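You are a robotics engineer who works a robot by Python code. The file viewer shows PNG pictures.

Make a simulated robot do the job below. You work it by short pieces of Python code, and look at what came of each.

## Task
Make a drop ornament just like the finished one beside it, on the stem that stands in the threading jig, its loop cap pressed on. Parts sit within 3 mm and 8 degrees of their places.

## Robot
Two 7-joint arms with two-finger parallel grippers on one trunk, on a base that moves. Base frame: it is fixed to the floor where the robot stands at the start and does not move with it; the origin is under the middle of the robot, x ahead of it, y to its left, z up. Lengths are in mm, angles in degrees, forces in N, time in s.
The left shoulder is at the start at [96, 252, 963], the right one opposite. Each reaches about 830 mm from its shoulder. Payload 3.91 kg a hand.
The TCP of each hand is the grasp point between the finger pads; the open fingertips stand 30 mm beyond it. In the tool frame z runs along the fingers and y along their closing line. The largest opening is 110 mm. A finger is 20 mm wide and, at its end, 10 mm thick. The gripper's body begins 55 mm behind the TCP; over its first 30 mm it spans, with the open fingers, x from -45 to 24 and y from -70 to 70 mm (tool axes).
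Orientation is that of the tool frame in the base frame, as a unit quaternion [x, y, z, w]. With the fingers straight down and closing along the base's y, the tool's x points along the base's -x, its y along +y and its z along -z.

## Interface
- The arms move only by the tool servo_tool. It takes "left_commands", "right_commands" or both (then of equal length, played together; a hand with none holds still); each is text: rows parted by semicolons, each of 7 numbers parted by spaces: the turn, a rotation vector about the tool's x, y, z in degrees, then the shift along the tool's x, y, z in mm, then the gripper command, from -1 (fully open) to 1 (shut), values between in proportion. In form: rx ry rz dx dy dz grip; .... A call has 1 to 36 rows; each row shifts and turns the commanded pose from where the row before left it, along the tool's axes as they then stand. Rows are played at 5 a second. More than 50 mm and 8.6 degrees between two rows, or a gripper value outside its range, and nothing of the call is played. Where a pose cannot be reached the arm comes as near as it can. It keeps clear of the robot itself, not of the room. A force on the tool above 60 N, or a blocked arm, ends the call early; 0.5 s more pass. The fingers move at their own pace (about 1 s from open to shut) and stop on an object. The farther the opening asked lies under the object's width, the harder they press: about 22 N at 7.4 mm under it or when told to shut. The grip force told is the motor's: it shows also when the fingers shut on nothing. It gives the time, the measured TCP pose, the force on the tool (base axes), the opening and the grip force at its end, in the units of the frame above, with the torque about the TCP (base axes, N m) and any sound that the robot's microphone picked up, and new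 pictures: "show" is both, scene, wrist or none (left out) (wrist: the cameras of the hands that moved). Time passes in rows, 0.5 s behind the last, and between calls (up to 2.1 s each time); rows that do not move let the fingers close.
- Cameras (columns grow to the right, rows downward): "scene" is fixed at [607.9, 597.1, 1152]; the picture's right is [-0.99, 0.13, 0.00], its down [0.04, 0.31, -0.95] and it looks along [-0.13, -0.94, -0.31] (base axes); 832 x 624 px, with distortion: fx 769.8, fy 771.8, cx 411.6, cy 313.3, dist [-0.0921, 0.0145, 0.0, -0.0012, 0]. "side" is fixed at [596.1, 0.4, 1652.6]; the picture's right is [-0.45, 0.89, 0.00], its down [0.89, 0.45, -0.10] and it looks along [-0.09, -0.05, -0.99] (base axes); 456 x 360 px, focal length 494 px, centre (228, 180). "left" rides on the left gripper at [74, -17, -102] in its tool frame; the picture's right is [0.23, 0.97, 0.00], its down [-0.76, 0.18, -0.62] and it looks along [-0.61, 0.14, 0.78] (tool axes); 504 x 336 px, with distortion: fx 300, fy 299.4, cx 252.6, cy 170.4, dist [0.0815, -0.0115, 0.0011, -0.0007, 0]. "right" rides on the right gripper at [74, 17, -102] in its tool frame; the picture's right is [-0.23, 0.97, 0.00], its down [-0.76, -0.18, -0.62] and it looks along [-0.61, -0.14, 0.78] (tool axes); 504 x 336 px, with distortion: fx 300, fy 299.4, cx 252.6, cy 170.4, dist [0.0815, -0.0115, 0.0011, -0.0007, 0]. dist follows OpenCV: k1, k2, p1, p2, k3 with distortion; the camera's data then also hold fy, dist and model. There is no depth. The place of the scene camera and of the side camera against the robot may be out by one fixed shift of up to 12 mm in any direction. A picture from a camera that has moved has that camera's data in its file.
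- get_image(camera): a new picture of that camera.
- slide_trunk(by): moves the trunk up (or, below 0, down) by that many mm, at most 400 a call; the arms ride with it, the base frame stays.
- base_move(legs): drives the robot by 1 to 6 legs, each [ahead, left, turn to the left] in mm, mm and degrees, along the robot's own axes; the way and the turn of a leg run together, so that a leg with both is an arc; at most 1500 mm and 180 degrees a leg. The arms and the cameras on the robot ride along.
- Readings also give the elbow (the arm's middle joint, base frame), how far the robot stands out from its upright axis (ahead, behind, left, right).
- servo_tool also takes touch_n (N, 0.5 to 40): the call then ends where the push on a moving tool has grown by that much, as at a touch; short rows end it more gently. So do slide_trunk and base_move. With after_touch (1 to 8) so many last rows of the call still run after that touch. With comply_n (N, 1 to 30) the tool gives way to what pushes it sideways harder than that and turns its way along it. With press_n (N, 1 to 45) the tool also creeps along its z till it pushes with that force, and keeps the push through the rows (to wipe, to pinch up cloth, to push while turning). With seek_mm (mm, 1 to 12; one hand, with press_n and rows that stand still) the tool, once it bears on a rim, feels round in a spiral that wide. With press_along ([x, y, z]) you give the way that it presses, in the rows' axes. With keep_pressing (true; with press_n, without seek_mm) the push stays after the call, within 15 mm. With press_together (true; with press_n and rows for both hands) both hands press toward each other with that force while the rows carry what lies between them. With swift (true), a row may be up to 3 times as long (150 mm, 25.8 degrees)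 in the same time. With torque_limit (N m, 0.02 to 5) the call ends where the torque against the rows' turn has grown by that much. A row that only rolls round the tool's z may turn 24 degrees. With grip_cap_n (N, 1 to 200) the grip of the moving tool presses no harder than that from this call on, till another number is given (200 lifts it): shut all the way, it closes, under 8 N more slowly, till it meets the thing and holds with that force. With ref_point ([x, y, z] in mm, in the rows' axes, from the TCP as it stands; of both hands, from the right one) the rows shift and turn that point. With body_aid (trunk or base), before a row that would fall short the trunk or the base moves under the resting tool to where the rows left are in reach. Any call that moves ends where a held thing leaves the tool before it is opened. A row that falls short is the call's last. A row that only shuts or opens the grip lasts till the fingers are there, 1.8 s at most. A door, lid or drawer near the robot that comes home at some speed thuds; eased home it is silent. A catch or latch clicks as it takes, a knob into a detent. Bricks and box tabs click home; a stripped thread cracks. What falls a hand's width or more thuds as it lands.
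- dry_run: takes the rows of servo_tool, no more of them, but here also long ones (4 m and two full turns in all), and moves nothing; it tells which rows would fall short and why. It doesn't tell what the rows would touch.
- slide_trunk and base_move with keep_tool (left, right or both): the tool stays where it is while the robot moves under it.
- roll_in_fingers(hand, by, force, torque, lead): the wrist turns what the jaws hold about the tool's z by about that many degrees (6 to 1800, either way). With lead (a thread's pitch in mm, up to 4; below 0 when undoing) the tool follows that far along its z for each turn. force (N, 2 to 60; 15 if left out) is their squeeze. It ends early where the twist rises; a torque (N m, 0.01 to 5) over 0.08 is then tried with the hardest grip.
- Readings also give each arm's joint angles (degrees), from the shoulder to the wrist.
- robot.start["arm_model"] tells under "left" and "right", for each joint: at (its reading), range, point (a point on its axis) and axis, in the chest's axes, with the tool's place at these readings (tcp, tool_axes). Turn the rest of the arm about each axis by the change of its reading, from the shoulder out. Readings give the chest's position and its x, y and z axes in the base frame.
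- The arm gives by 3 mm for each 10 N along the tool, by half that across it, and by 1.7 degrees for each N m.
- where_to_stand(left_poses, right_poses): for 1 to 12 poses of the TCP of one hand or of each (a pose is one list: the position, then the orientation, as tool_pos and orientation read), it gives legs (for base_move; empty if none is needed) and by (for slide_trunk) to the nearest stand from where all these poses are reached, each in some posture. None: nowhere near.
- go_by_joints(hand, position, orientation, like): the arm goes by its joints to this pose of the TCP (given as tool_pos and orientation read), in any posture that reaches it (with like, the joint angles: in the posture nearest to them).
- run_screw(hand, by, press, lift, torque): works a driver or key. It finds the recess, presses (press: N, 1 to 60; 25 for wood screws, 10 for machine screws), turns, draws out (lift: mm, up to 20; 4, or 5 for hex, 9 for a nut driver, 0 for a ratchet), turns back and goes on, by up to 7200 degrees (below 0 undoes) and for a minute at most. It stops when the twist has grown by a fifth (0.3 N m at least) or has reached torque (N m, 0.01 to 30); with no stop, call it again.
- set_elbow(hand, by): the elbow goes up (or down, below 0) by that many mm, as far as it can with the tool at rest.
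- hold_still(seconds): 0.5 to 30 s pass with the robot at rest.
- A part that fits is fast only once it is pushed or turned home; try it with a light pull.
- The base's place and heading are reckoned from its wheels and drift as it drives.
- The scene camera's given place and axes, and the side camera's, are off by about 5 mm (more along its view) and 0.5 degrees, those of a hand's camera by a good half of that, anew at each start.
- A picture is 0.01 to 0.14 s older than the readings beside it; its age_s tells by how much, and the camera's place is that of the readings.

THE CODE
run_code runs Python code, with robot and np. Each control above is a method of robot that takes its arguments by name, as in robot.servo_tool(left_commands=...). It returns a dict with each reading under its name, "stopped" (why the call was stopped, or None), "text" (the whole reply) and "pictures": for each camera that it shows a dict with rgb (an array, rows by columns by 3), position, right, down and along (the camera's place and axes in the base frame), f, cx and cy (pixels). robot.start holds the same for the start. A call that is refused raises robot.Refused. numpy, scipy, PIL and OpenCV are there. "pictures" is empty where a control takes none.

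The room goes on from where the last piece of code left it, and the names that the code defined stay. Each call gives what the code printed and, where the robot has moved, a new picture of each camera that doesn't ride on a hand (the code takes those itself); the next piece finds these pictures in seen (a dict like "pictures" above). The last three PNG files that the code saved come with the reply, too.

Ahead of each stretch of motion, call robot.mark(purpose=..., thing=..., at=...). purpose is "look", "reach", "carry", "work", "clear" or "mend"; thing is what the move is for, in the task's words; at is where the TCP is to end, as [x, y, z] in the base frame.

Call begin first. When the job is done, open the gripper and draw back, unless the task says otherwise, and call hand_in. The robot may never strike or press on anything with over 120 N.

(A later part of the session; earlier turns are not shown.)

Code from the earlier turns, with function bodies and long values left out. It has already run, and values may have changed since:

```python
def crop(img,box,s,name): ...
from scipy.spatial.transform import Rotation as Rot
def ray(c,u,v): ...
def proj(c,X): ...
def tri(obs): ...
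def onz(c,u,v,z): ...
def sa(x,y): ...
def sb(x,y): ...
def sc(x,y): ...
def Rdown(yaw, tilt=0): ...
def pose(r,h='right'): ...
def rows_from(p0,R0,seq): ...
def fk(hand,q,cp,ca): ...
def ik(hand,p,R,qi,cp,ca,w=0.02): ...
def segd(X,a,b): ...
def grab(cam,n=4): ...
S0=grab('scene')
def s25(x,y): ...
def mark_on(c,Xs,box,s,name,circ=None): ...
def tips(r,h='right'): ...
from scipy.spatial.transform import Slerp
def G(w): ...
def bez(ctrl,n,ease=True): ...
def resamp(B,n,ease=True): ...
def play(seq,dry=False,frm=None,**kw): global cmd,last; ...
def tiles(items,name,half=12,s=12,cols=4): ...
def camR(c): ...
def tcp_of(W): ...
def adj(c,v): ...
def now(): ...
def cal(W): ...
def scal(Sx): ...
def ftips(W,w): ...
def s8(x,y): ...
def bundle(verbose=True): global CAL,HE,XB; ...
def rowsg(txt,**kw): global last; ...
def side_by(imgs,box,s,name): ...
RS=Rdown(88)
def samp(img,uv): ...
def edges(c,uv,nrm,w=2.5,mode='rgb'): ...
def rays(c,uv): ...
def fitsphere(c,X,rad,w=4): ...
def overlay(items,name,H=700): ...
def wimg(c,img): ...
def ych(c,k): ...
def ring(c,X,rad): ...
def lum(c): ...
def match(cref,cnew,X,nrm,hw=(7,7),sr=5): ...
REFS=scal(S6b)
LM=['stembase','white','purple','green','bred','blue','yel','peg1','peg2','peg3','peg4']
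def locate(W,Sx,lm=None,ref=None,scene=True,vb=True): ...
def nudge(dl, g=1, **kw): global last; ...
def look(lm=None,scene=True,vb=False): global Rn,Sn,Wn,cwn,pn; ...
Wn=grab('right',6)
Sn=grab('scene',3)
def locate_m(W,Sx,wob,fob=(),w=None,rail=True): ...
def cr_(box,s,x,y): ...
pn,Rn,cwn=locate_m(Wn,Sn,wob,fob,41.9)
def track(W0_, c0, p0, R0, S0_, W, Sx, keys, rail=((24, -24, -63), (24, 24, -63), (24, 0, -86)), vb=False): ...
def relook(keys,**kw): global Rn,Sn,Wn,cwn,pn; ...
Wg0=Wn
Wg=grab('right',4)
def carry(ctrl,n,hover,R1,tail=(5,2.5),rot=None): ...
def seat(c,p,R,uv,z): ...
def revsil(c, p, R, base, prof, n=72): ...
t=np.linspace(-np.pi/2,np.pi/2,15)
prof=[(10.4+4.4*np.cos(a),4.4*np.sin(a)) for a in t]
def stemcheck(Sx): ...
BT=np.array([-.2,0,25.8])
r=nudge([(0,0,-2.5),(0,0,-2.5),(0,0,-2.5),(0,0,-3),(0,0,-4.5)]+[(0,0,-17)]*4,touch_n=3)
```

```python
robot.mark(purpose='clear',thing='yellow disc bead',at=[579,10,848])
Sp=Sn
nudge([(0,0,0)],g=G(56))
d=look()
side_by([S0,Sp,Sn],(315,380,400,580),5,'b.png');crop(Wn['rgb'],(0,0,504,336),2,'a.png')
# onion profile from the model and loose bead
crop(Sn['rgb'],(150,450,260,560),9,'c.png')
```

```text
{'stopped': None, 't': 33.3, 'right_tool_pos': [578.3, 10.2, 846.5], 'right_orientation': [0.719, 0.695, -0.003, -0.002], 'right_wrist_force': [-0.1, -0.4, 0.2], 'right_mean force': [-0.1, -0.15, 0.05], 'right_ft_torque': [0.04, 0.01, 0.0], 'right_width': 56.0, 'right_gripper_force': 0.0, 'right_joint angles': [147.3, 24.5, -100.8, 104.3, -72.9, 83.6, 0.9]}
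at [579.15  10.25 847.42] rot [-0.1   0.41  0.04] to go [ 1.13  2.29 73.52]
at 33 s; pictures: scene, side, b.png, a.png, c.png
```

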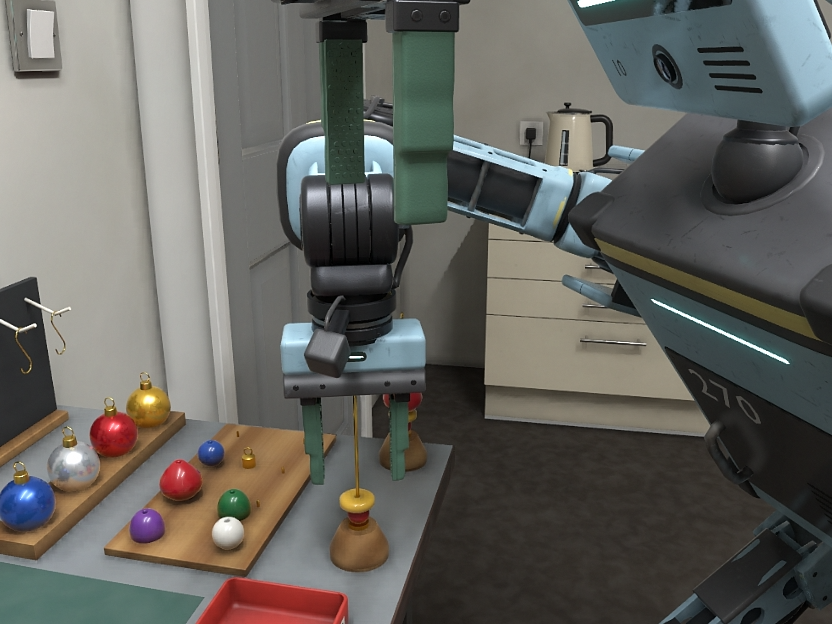

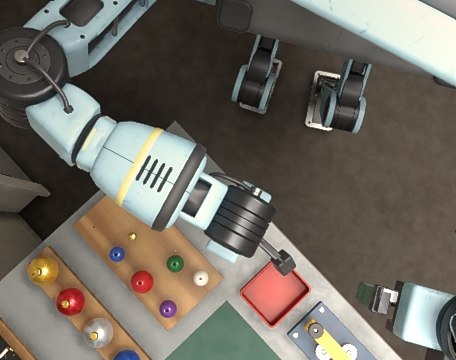

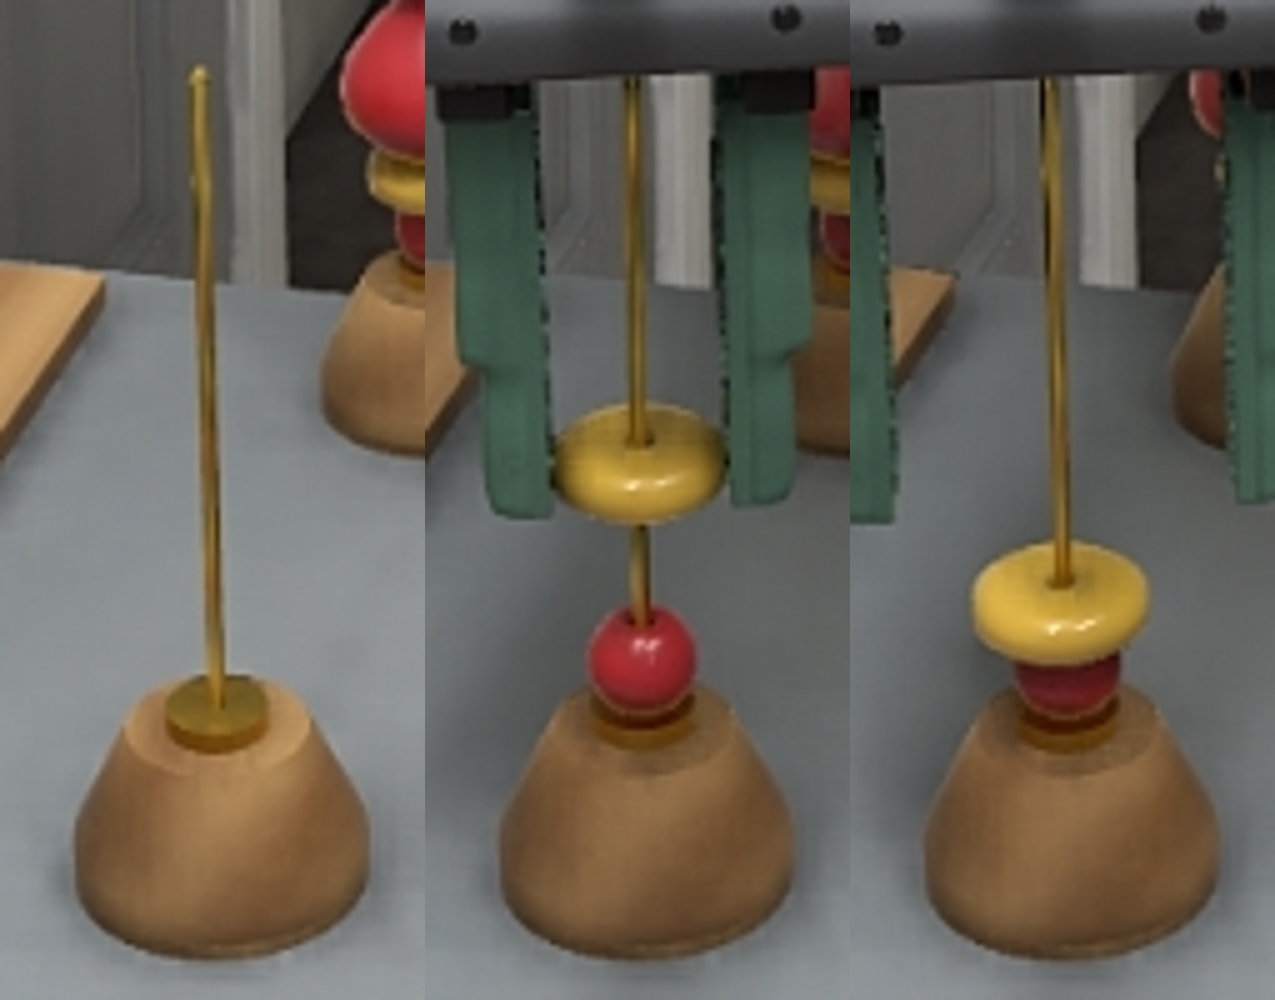

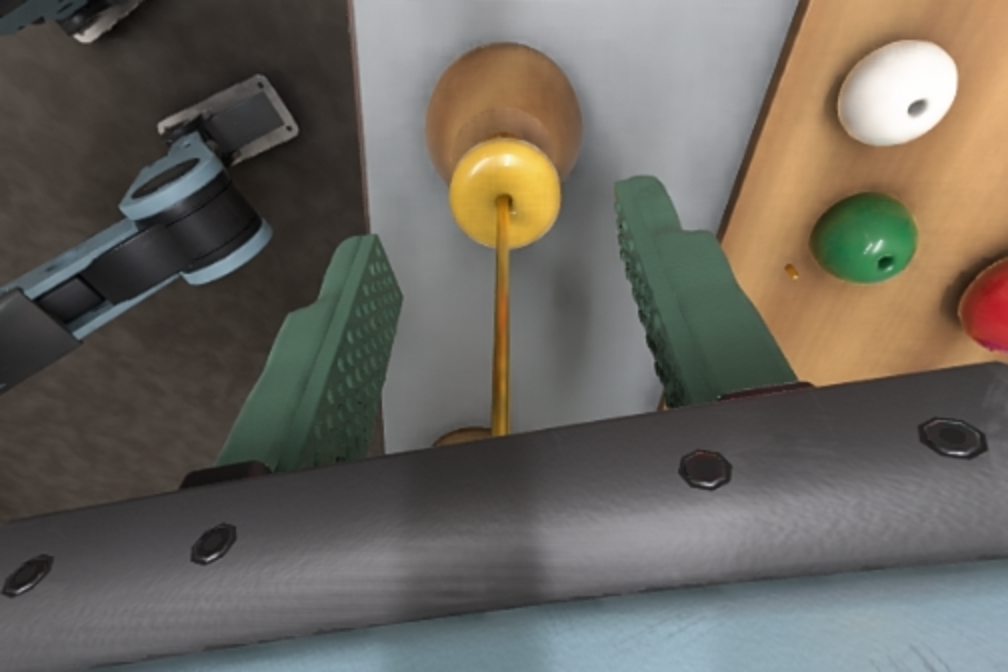

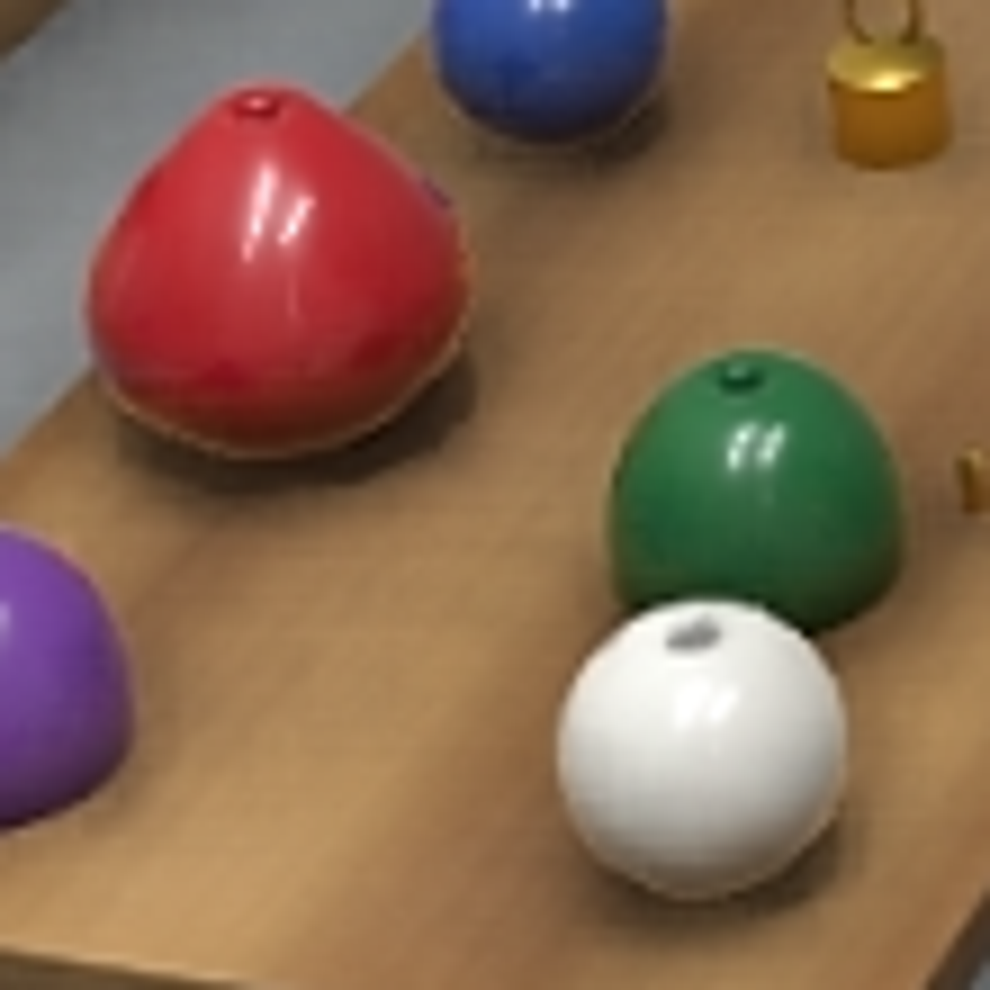

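```python
print('silver top',tri([(CAL['S'],68,427),(CAL['D'],93,337)]),'red top',tri([(CAL['S'],109,397),(CAL['D'],64,304)]))
def reach(ctrl,n,tgt,R1,w0,w1,tail=(8,4),rot=None):
    top=np.array(tgt,float)+(0,0,sum(tail))
    Pp=list(bez([pn]+[np.array(c,float) for c in ctrl]+[top],n));z=0
    for t in tail:z+=t;Pp.append(top-(0,0,z))
    sl=Slerp([0,1],Rot.concatenate([Rn,R1]));a,b=rot or (2,n-1)
    return [(p,sl(np.clip((i+1-a)/(b-a),0,1)),G(w0 if i<3 else w1)) for i,p in enumerate(Pp)]
robot.mark(purpose='reach',thing='big red onion bead',at=[746,-90,787])
seq=reach([pn+(-5,-45,40),(640,-70,895),(750,-90,890),(746,-90,865)],10,(745.8,-90.3,795),RS,56,56)
print(np.array([s[0] for s in seq]))
play(seq,frm=(pn,Rn),dry=True)
play(seq,frm=(pn,Rn))
Wn=grab('right',6);Sn=grab('scene',3);stemcheck(Sn)
mark_on(cal(Wn),list(XB.values()),(0,0,504,336),2.5,'a.png')
mark_on(scal(Sn),list(XB.values())+ftips(Wn,56),(125,430,235,520),8,'b.png')
```

```text
silver top (array([ 852.25, -113.26,  818.46]), [0.17115362847760235, 0.17115362847739415]) red top (array([ 828.13, -181.06,  818.79]), [0.3257363611808353, 0.32573636118066474])
[[579.61  -0.59 856.51]
 [587.44 -17.67 868.62]
 [606.79 -36.24 878.56]
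 [634.67 -52.75 883.97]
 [666.78 -66.54 884.7 ]
 [699.59 -77.63 880.05]
 [728.48 -85.74 867.08]
 [743.49 -89.52 843.53]
 [745.8  -90.2  821.19]
 [745.8  -90.3  807.  ]
 [745.8  -90.3  799.  ]
 [745.8  -90.3  795.  ]]
every row is in reach
t 36.2 stopped None pos [745.2 -87.4 791.4] err [-0.6  2.9 -3.6] rot err [-0.08 -0.08  0.22]
{'right_orientation': [0.718, 0.696, 0.0, 0.001], 'right_wrist_force': [0.3, 0.4, -0.1], 'right_ft_torque': [-0.01, -0.02, -0.02], 'right_width': 56.0, 'right_gripper_force': 0.1, 'right_joint angles': [138.8, 30.2, -105.1, 76.7, -78.5, 83.1, -31.7], 'right_elbow': [553.1, -327.3, 1012.6], "right joints allow a turn about the tool's z of": [210.0, -140.0], 'robot x, y, heading': [86.1, -21.6, 12.1], 'chest position': [163.0, -4.8, 975.1]}
stem tip shift px [-0.1   0.02] 0.9677484631538391
at 36 s; pictures: scene, side, a.png, b.png
```

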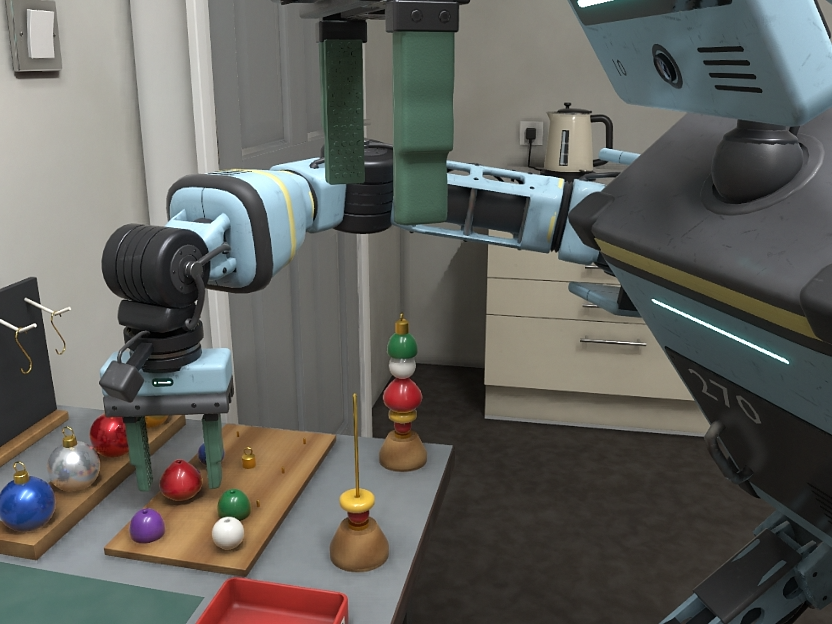

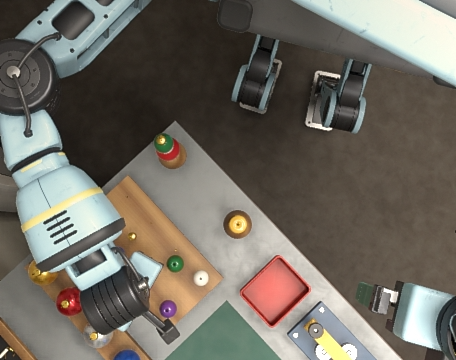

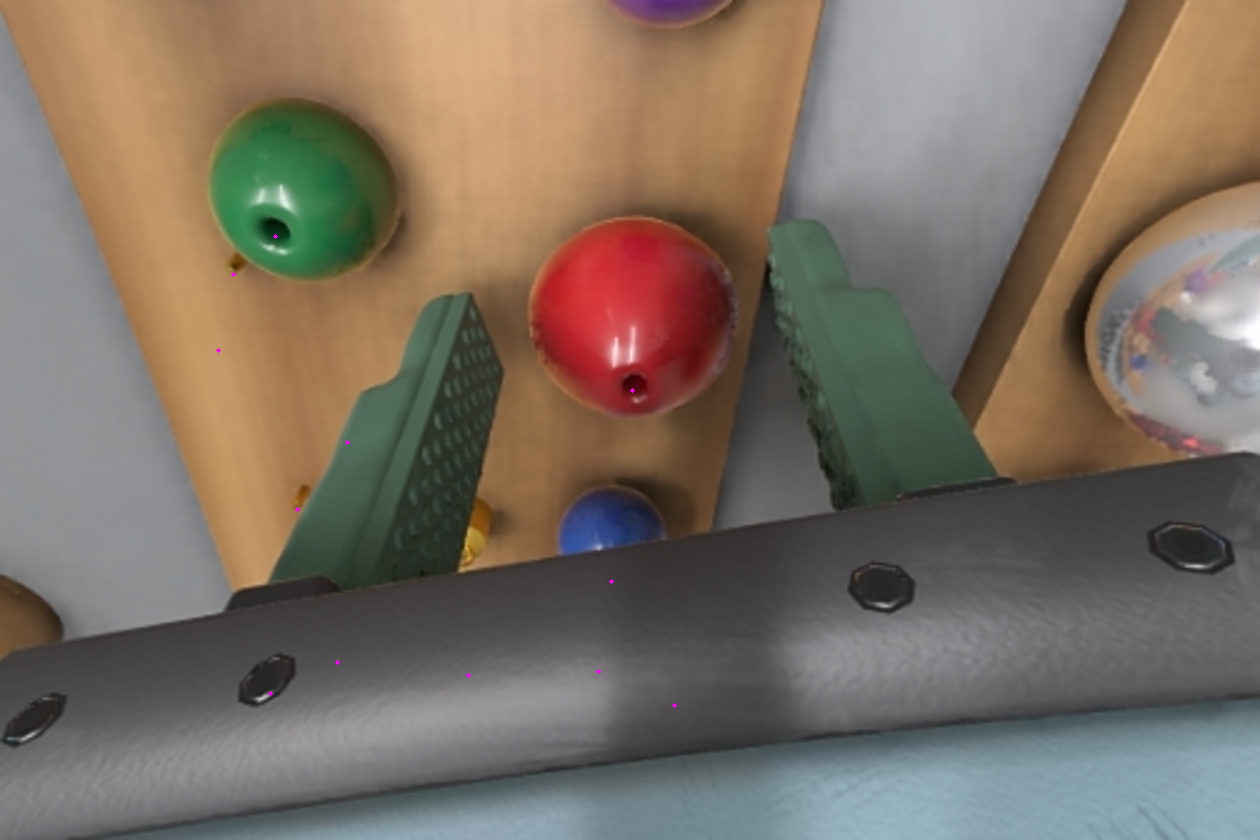

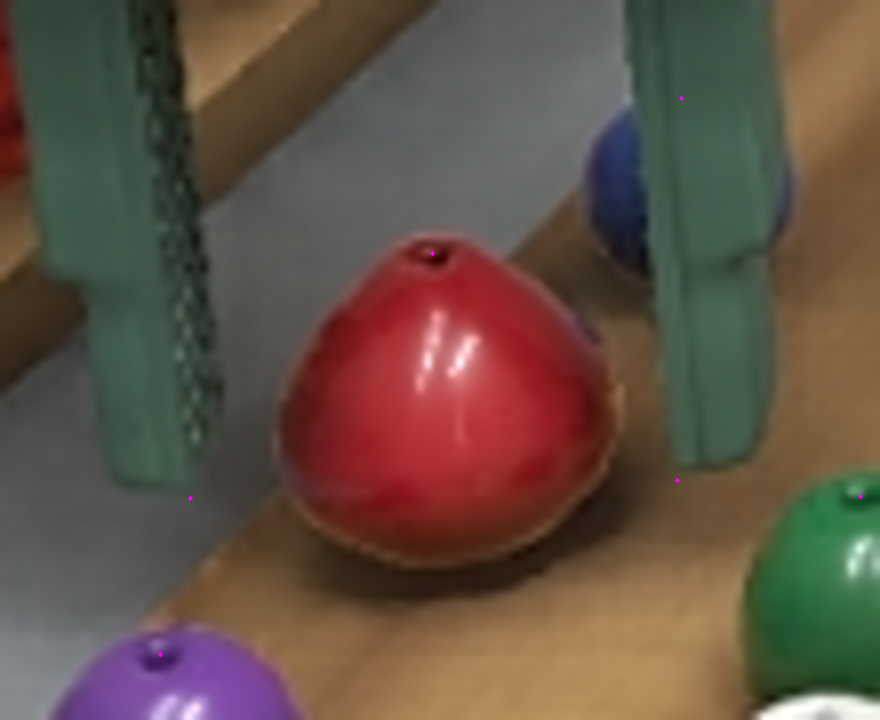

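```python
wob={'bred':s25(635,386.5),'green':s25(275,232),'peg4':s25(299,506)}
fob=[(-1,cr_((125,430),8,676,468)),(1,cr_((125,430),8,188,487))]
pn,Rn,cwn=locate_m(Wn,Sn,wob,fob,56)
print(Rn.inv().apply(XB['bred']-pn),XB['bred']-pn)
# widest place of the onion
o,r=ray(CAL['S'],*cr_((125,430),8,450,425));print('widest',o+r*(-90.3-o[1])/r[1])
d=np.array([XB['bred'][0],XB['bred'][1],787.5])-pn
nudge([(d[0]*.55,d[1]*.6,d[2]*.45),(d[0]*.25,d[1]*.3,d[2]*.35),(0,0,d[2]*.2)],g=G(56))
relook(['bred','green','peg4','peg3'])
print(Rn.inv().apply(XB['bred']-pn))
crop(Wn['rgb'],(150,60,350,200),6,'a.png');crop(Sn['rgb'],(125,430,235,520),8,'b.png')
```

```text
2 [-3.2 -0.5  1.6  0.1 -0.3 -0.5  0.2  1.2  0.7  0.7 -0.1  0.7 -0.2  0.1
 -0.1  0.9 -0.7  0.1  0.1  0.6] 
located [745.66 -87.4  793.7 ] [-0.07 -0.13 -0.01]
[-2.92  0.19  6.08] [ 0.11 -2.93 -6.08]
widest [745.91 -90.3  764.15]
{'stopped': None, 't': 37.0, 'right_tool_pos': [744.9, -90.3, 786.3], 'right_orientation': [0.719, 0.695, -0.001, 0.001], 'right_wrist_force': [-0.6, -0.8, -0.2], 'right_ft_torque': [0.02, 0.0, -0.02], 'right_width': 56.0, 'right_gripper_force': 0.2, 'right_joint angles': [138.3, 30.7, -105.3, 77.1, -78.9, 82.6, -31.7]}
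[('bred', 0.96), ('green', 0.99), ('peg4', 0.91), ('peg3', 0.97)] 3 maxres 2.5 
located [745.18 -90.29 787.24] rot [-0.01 -0.16 -0.06]
[-0.02  0.59 -0.38]
at 37 s; pictures: scene, side, a.png, b.png
```

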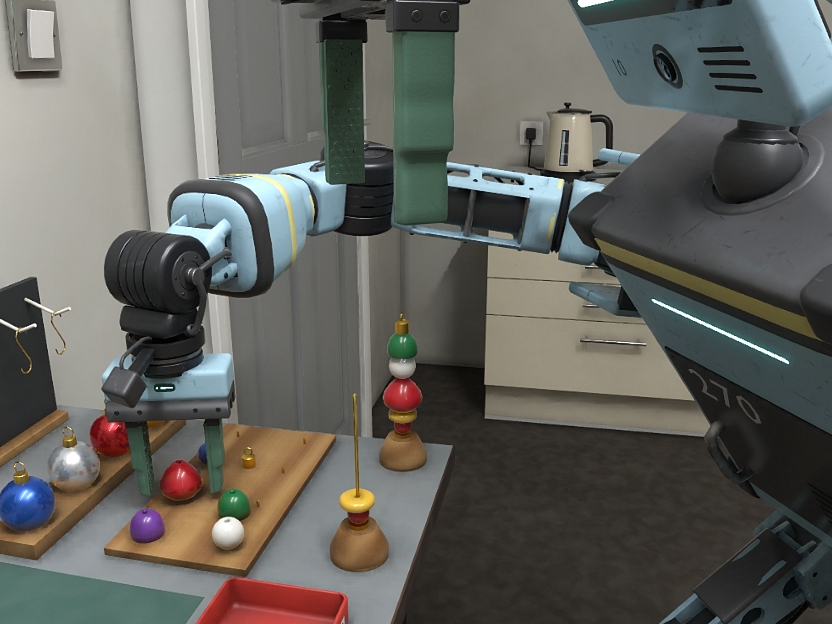

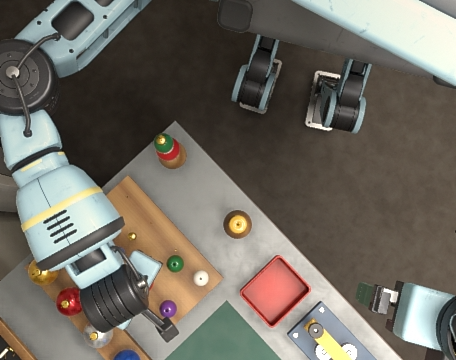

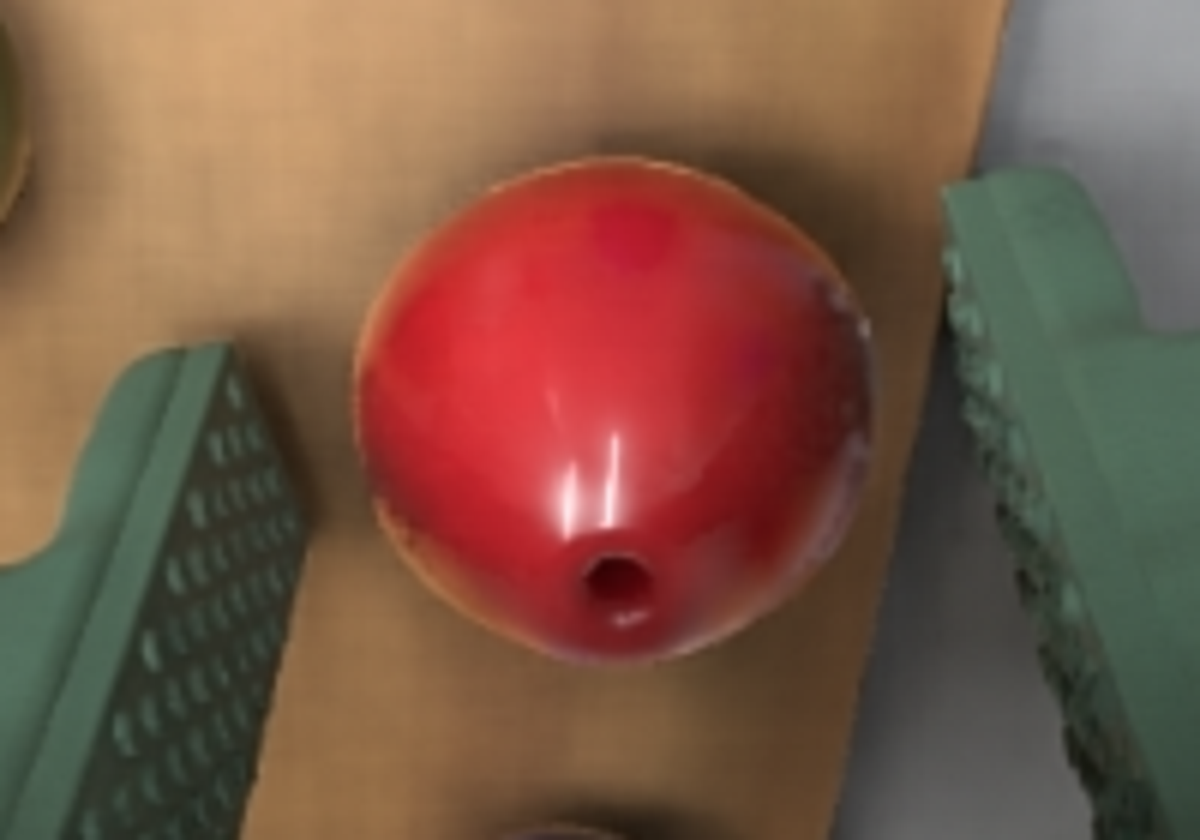

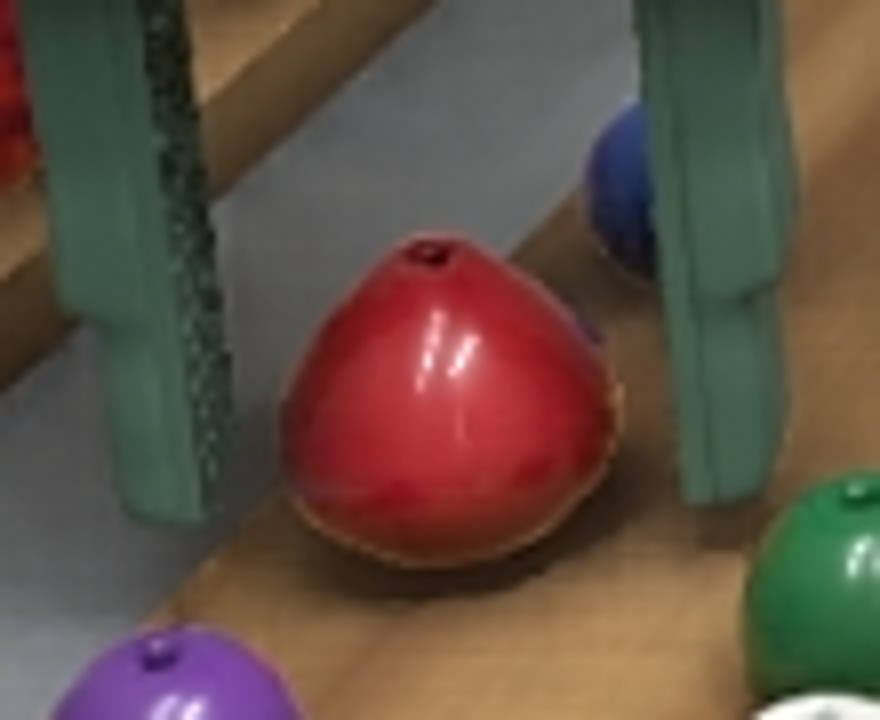

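```python
Wg0=Wn;Sg0=Sn;pg=(pn,Rn)
r=nudge([(0,0,0)],g=1)
Wg=grab('right',4);Sg=grab('scene',2)
side_by([Wg0,Wg],(195,75,310,180),6,'a.png');side_by([Sg0,Sg],(140,445,225,510),8,'b.png')
```

```text
{'stopped': None, 't': 38.4, 'right_tool_pos': [744.8, -90.3, 786.4], 'right_orientation': [0.719, 0.695, -0.001, 0.001], 'right_wrist_force': [0.5, 0.3, -0.4], 'right_mean force': [-0.05, -0.05, 0.17], 'right_ft_torque': [-0.01, -0.01, -0.05], 'right_width': 40.3, 'right_gripper_force': 13.1, 'right_joint angles': [138.3, 30.7, -105.3, 77.1, -78.9, 82.6, -31.7]}
at 38 s; pictures: scene, side, a.png, b.png
```

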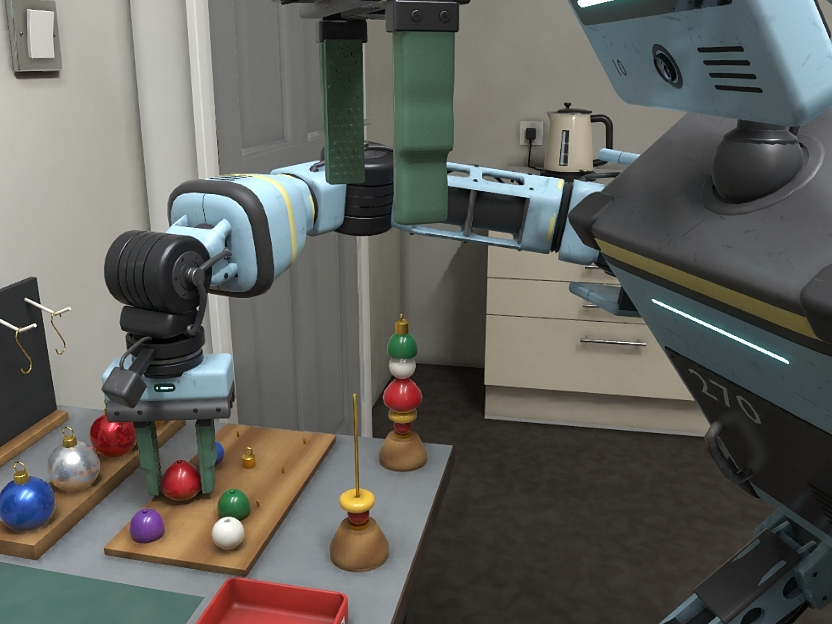

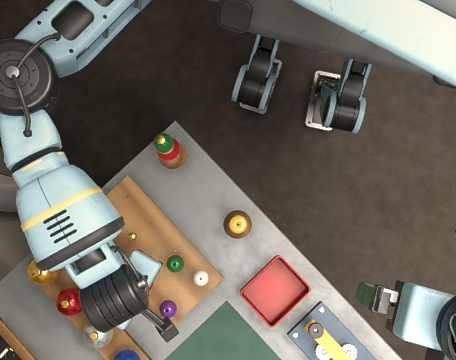

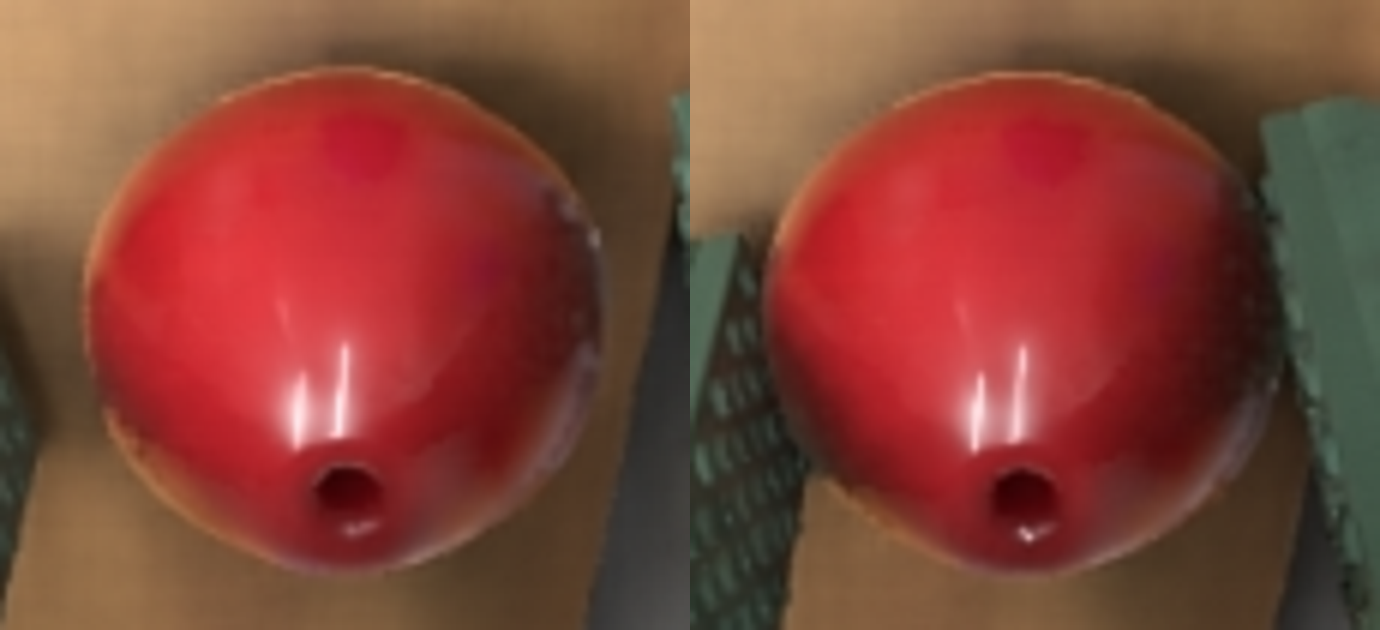

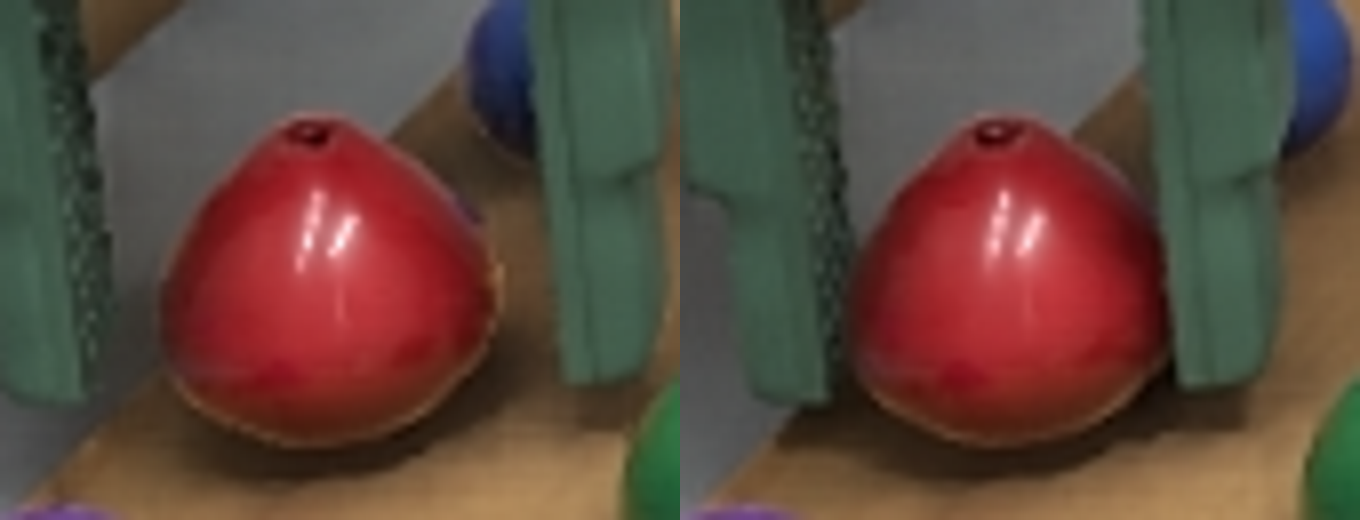

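```python
robot.mark(purpose='carry',thing='big red onion bead',at=[580,12,846])
seq=carry([pn+(0,0,100),(700,-62,960),(615,-10,972)],10,(580.1,12.3,945),RS);print(np.array([s[0] for s in seq]))
play(seq,frm=(pn,Rn))
BT=np.array([0,0,38.5]);LM.remove('bred')
d=look(vb=True);stemcheck(Sn)
mark_on(scal(Sn),[pn+Rn.apply((0,0,z)) for z in(-.4,23,38.5)],(310,325,400,425),9,'b.png')
side_by([Wg,Wn],(195,75,310,180),6,'a.png')
mark_on(cwn,[pn+Rn.apply(BT)-(0,0,z) for z in [-38.9]+list(range(20,140,10))],(0,0,504,336),2.5,'c.png')
```

```text
[[744.74 -90.01 803.17]
 [742.08 -88.36 828.24]
 [734.78 -83.81 859.32]
 [720.53 -74.96 892.16]
 [698.57 -61.36 921.64]
 [670.87 -44.23 943.43]
 [641.36 -25.96 955.88]
 [614.18  -9.09 959.79]
 [592.87   4.22 957.44]
 [580.1   12.3  952.5 ]
 [580.1   12.3  947.5 ]
 [580.1   12.3  945.  ]]
t 41.2 stopped None pos [579.4  11.7 943.6] err [-0.7 -0.6 -1.4] rot err [-0.08  0.08  0.06]
{'right_orientation': [0.719, 0.695, -0.001, 0.0], 'right_wrist_force': [1.3, -1.4, -1.1], 'right_ft_torque': [-0.03, -0.01, -0.02], 'right_width': 40.3, 'right_gripper_force': 12.7, 'right_joint angles': [156.1, 23.1, -96.0, 97.2, -63.7, 92.2, -2.9], 'right_elbow': [527.8, -288.9, 1110.6], "right joints allow a turn about the tool's z of": [180.0, -170.0], 'robot x, y, heading': [86.1, -21.6, 12.1], 'chest position': [163.2, -5.3, 975.0]}
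[('white', 1.0), ('purple', 0.98), ('green', 0.99), ('blue', 0.98), ('peg2', 0.97), ('peg3', 0.95), ((24, -38, -63), 0.99), ((24, 38, -63), 0.99), ((24, 0, -86), 0.94)] res [ 0.1  0.2 -0.  -0.3  0.2  0.2 -0.   0.3 -0.5 -0.  -0.2 -0.3  0.4  0.
  0.4  0.2 -0.6 -0.1  1.9  1.  -0.8 -0.  -0.8  0.3]
located [581.09  11.94 945.36] rot [-0.02 -0.03 -0.01]
at [581.09  11.94 945.36] rot [-0.02 -0.03 -0.01] to go [ -1.02   0.38 -11.71]
stem tip shift px [-0.12  0.06] 0.9589318037033081
at 41 s; pictures: scene, side, b.png, a.png, c.png
```

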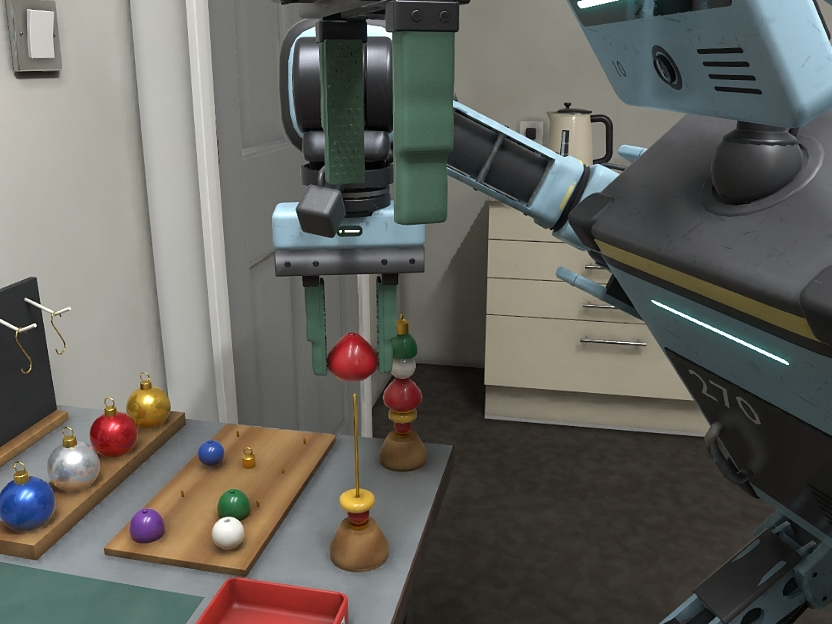

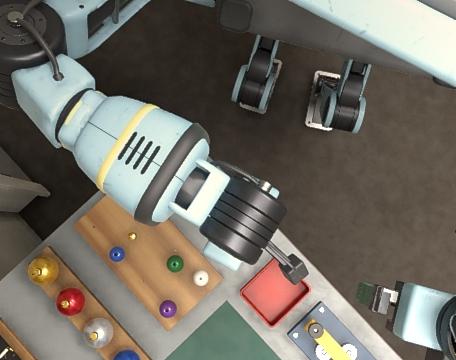

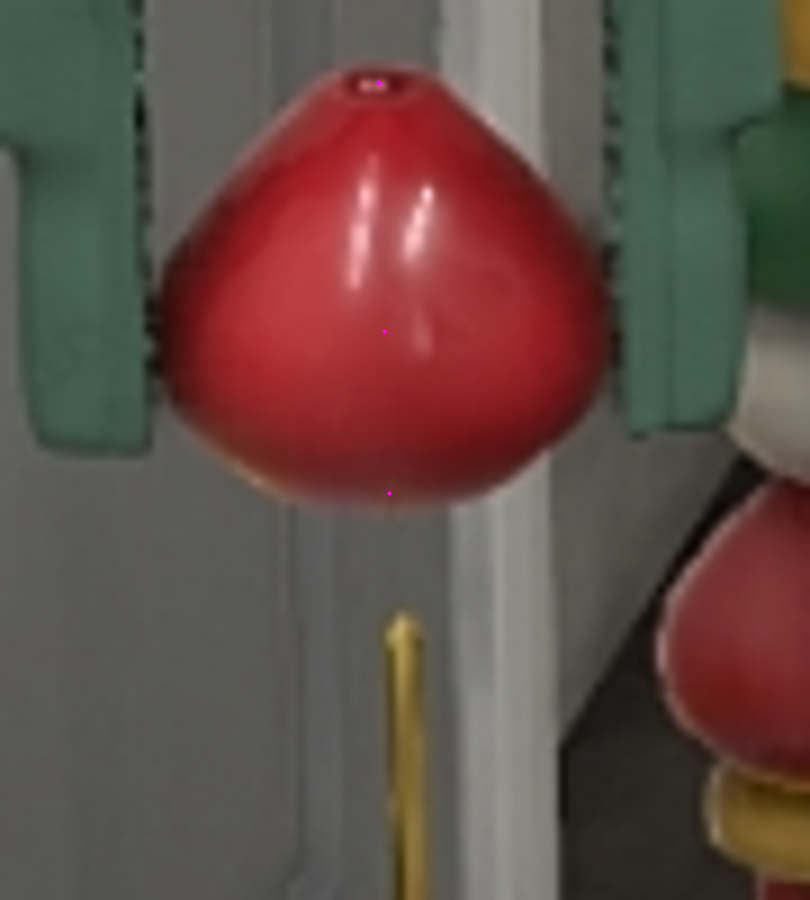

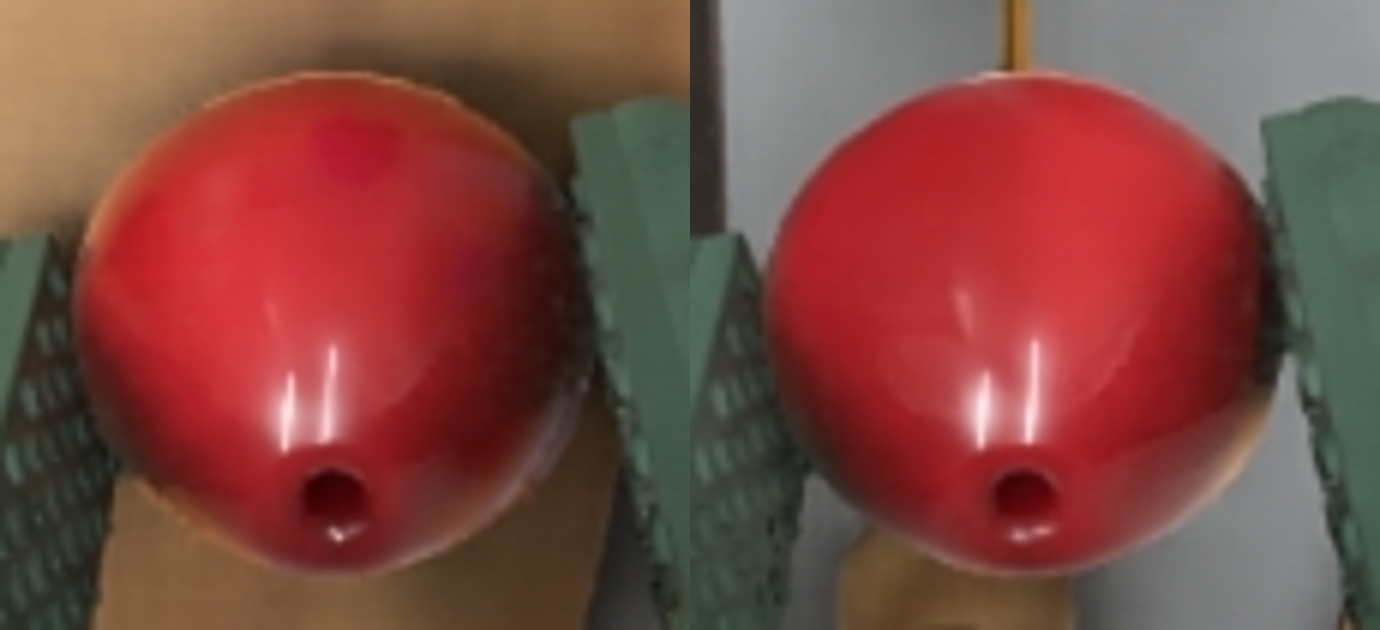

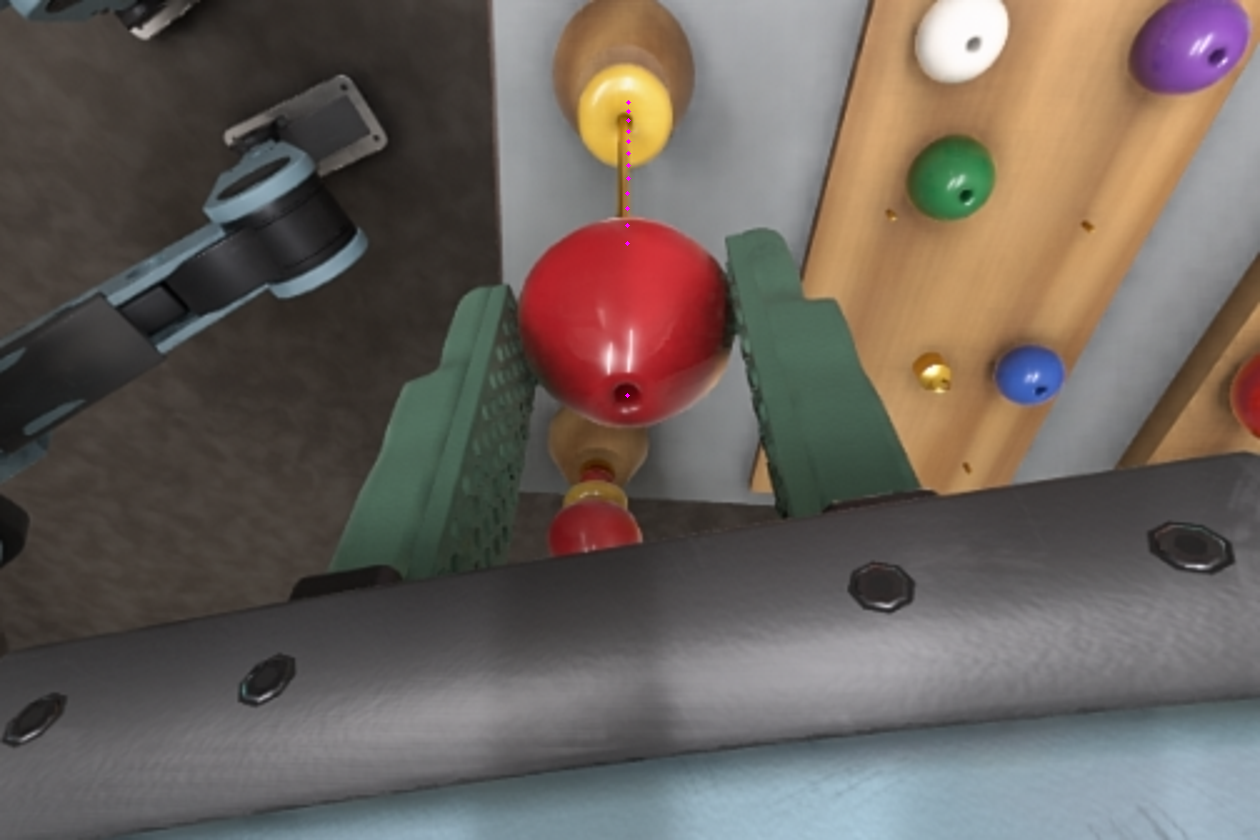

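```python
nudge([(-.5,.3,-3.5),(-.15,.1,-3),(0,0,-2)])
d=look()
if np.hypot(*d[:2])<1.3:
    rest=pn[2]-846.5-15
    r=nudge([(d[0]*.6,d[1]*.6,-2),(0,0,-2.5),(0,0,-2.5),(0,0,-3.5),(0,0,-4.5)]+[(0,.1,-rest/4)]*4,touch_n=3)
    d=look()
crop(Sn['rgb'],(300,350,410,580),5,'b.png');crop(Wn['rgb'],(180,20,320,230),5,'c.png')
```

```text
{'stopped': None, 't': 42.1, 'right_tool_pos': [579.4, 12.5, 936.0], 'right_orientation': [0.719, 0.695, 0.0, 0.001], 'right_wrist_force': [-0.2, -0.9, 0.0], 'right_ft_torque': [0.0, -0.06, -0.02], 'right_width': 40.3, 'right_gripper_force': 13.1, 'right_joint angles': [155.4, 23.1, -96.3, 97.9, -64.4, 91.4, -2.5]}
at [580.87  13.03 937.58] rot [-0.06 -0.07  0.03] to go [-0.83 -0.69 -3.93]
{'stopped': None, 't': 46.5, 'right_tool_pos': [580.2, 12.4, 845.8], 'right_orientation': [0.719, 0.695, 0.0, 0.001], 'right_wrist_force': [0.5, 0.4, -0.8], 'right_ft_torque': [-0.01, 0.03, 0.02], 'right_width': 40.3, 'right_gripper_force': 13.3, 'right_joint angles': [147.7, 24.0, -101.6, 104.0, -73.1, 82.8, 0.9]}
at [580.65  12.17 846.99] rot [-0.02 -0.06  0.16] to go [-0.6   0.15 86.66]
at 46 s; pictures: scene, side, b.png, c.png
```

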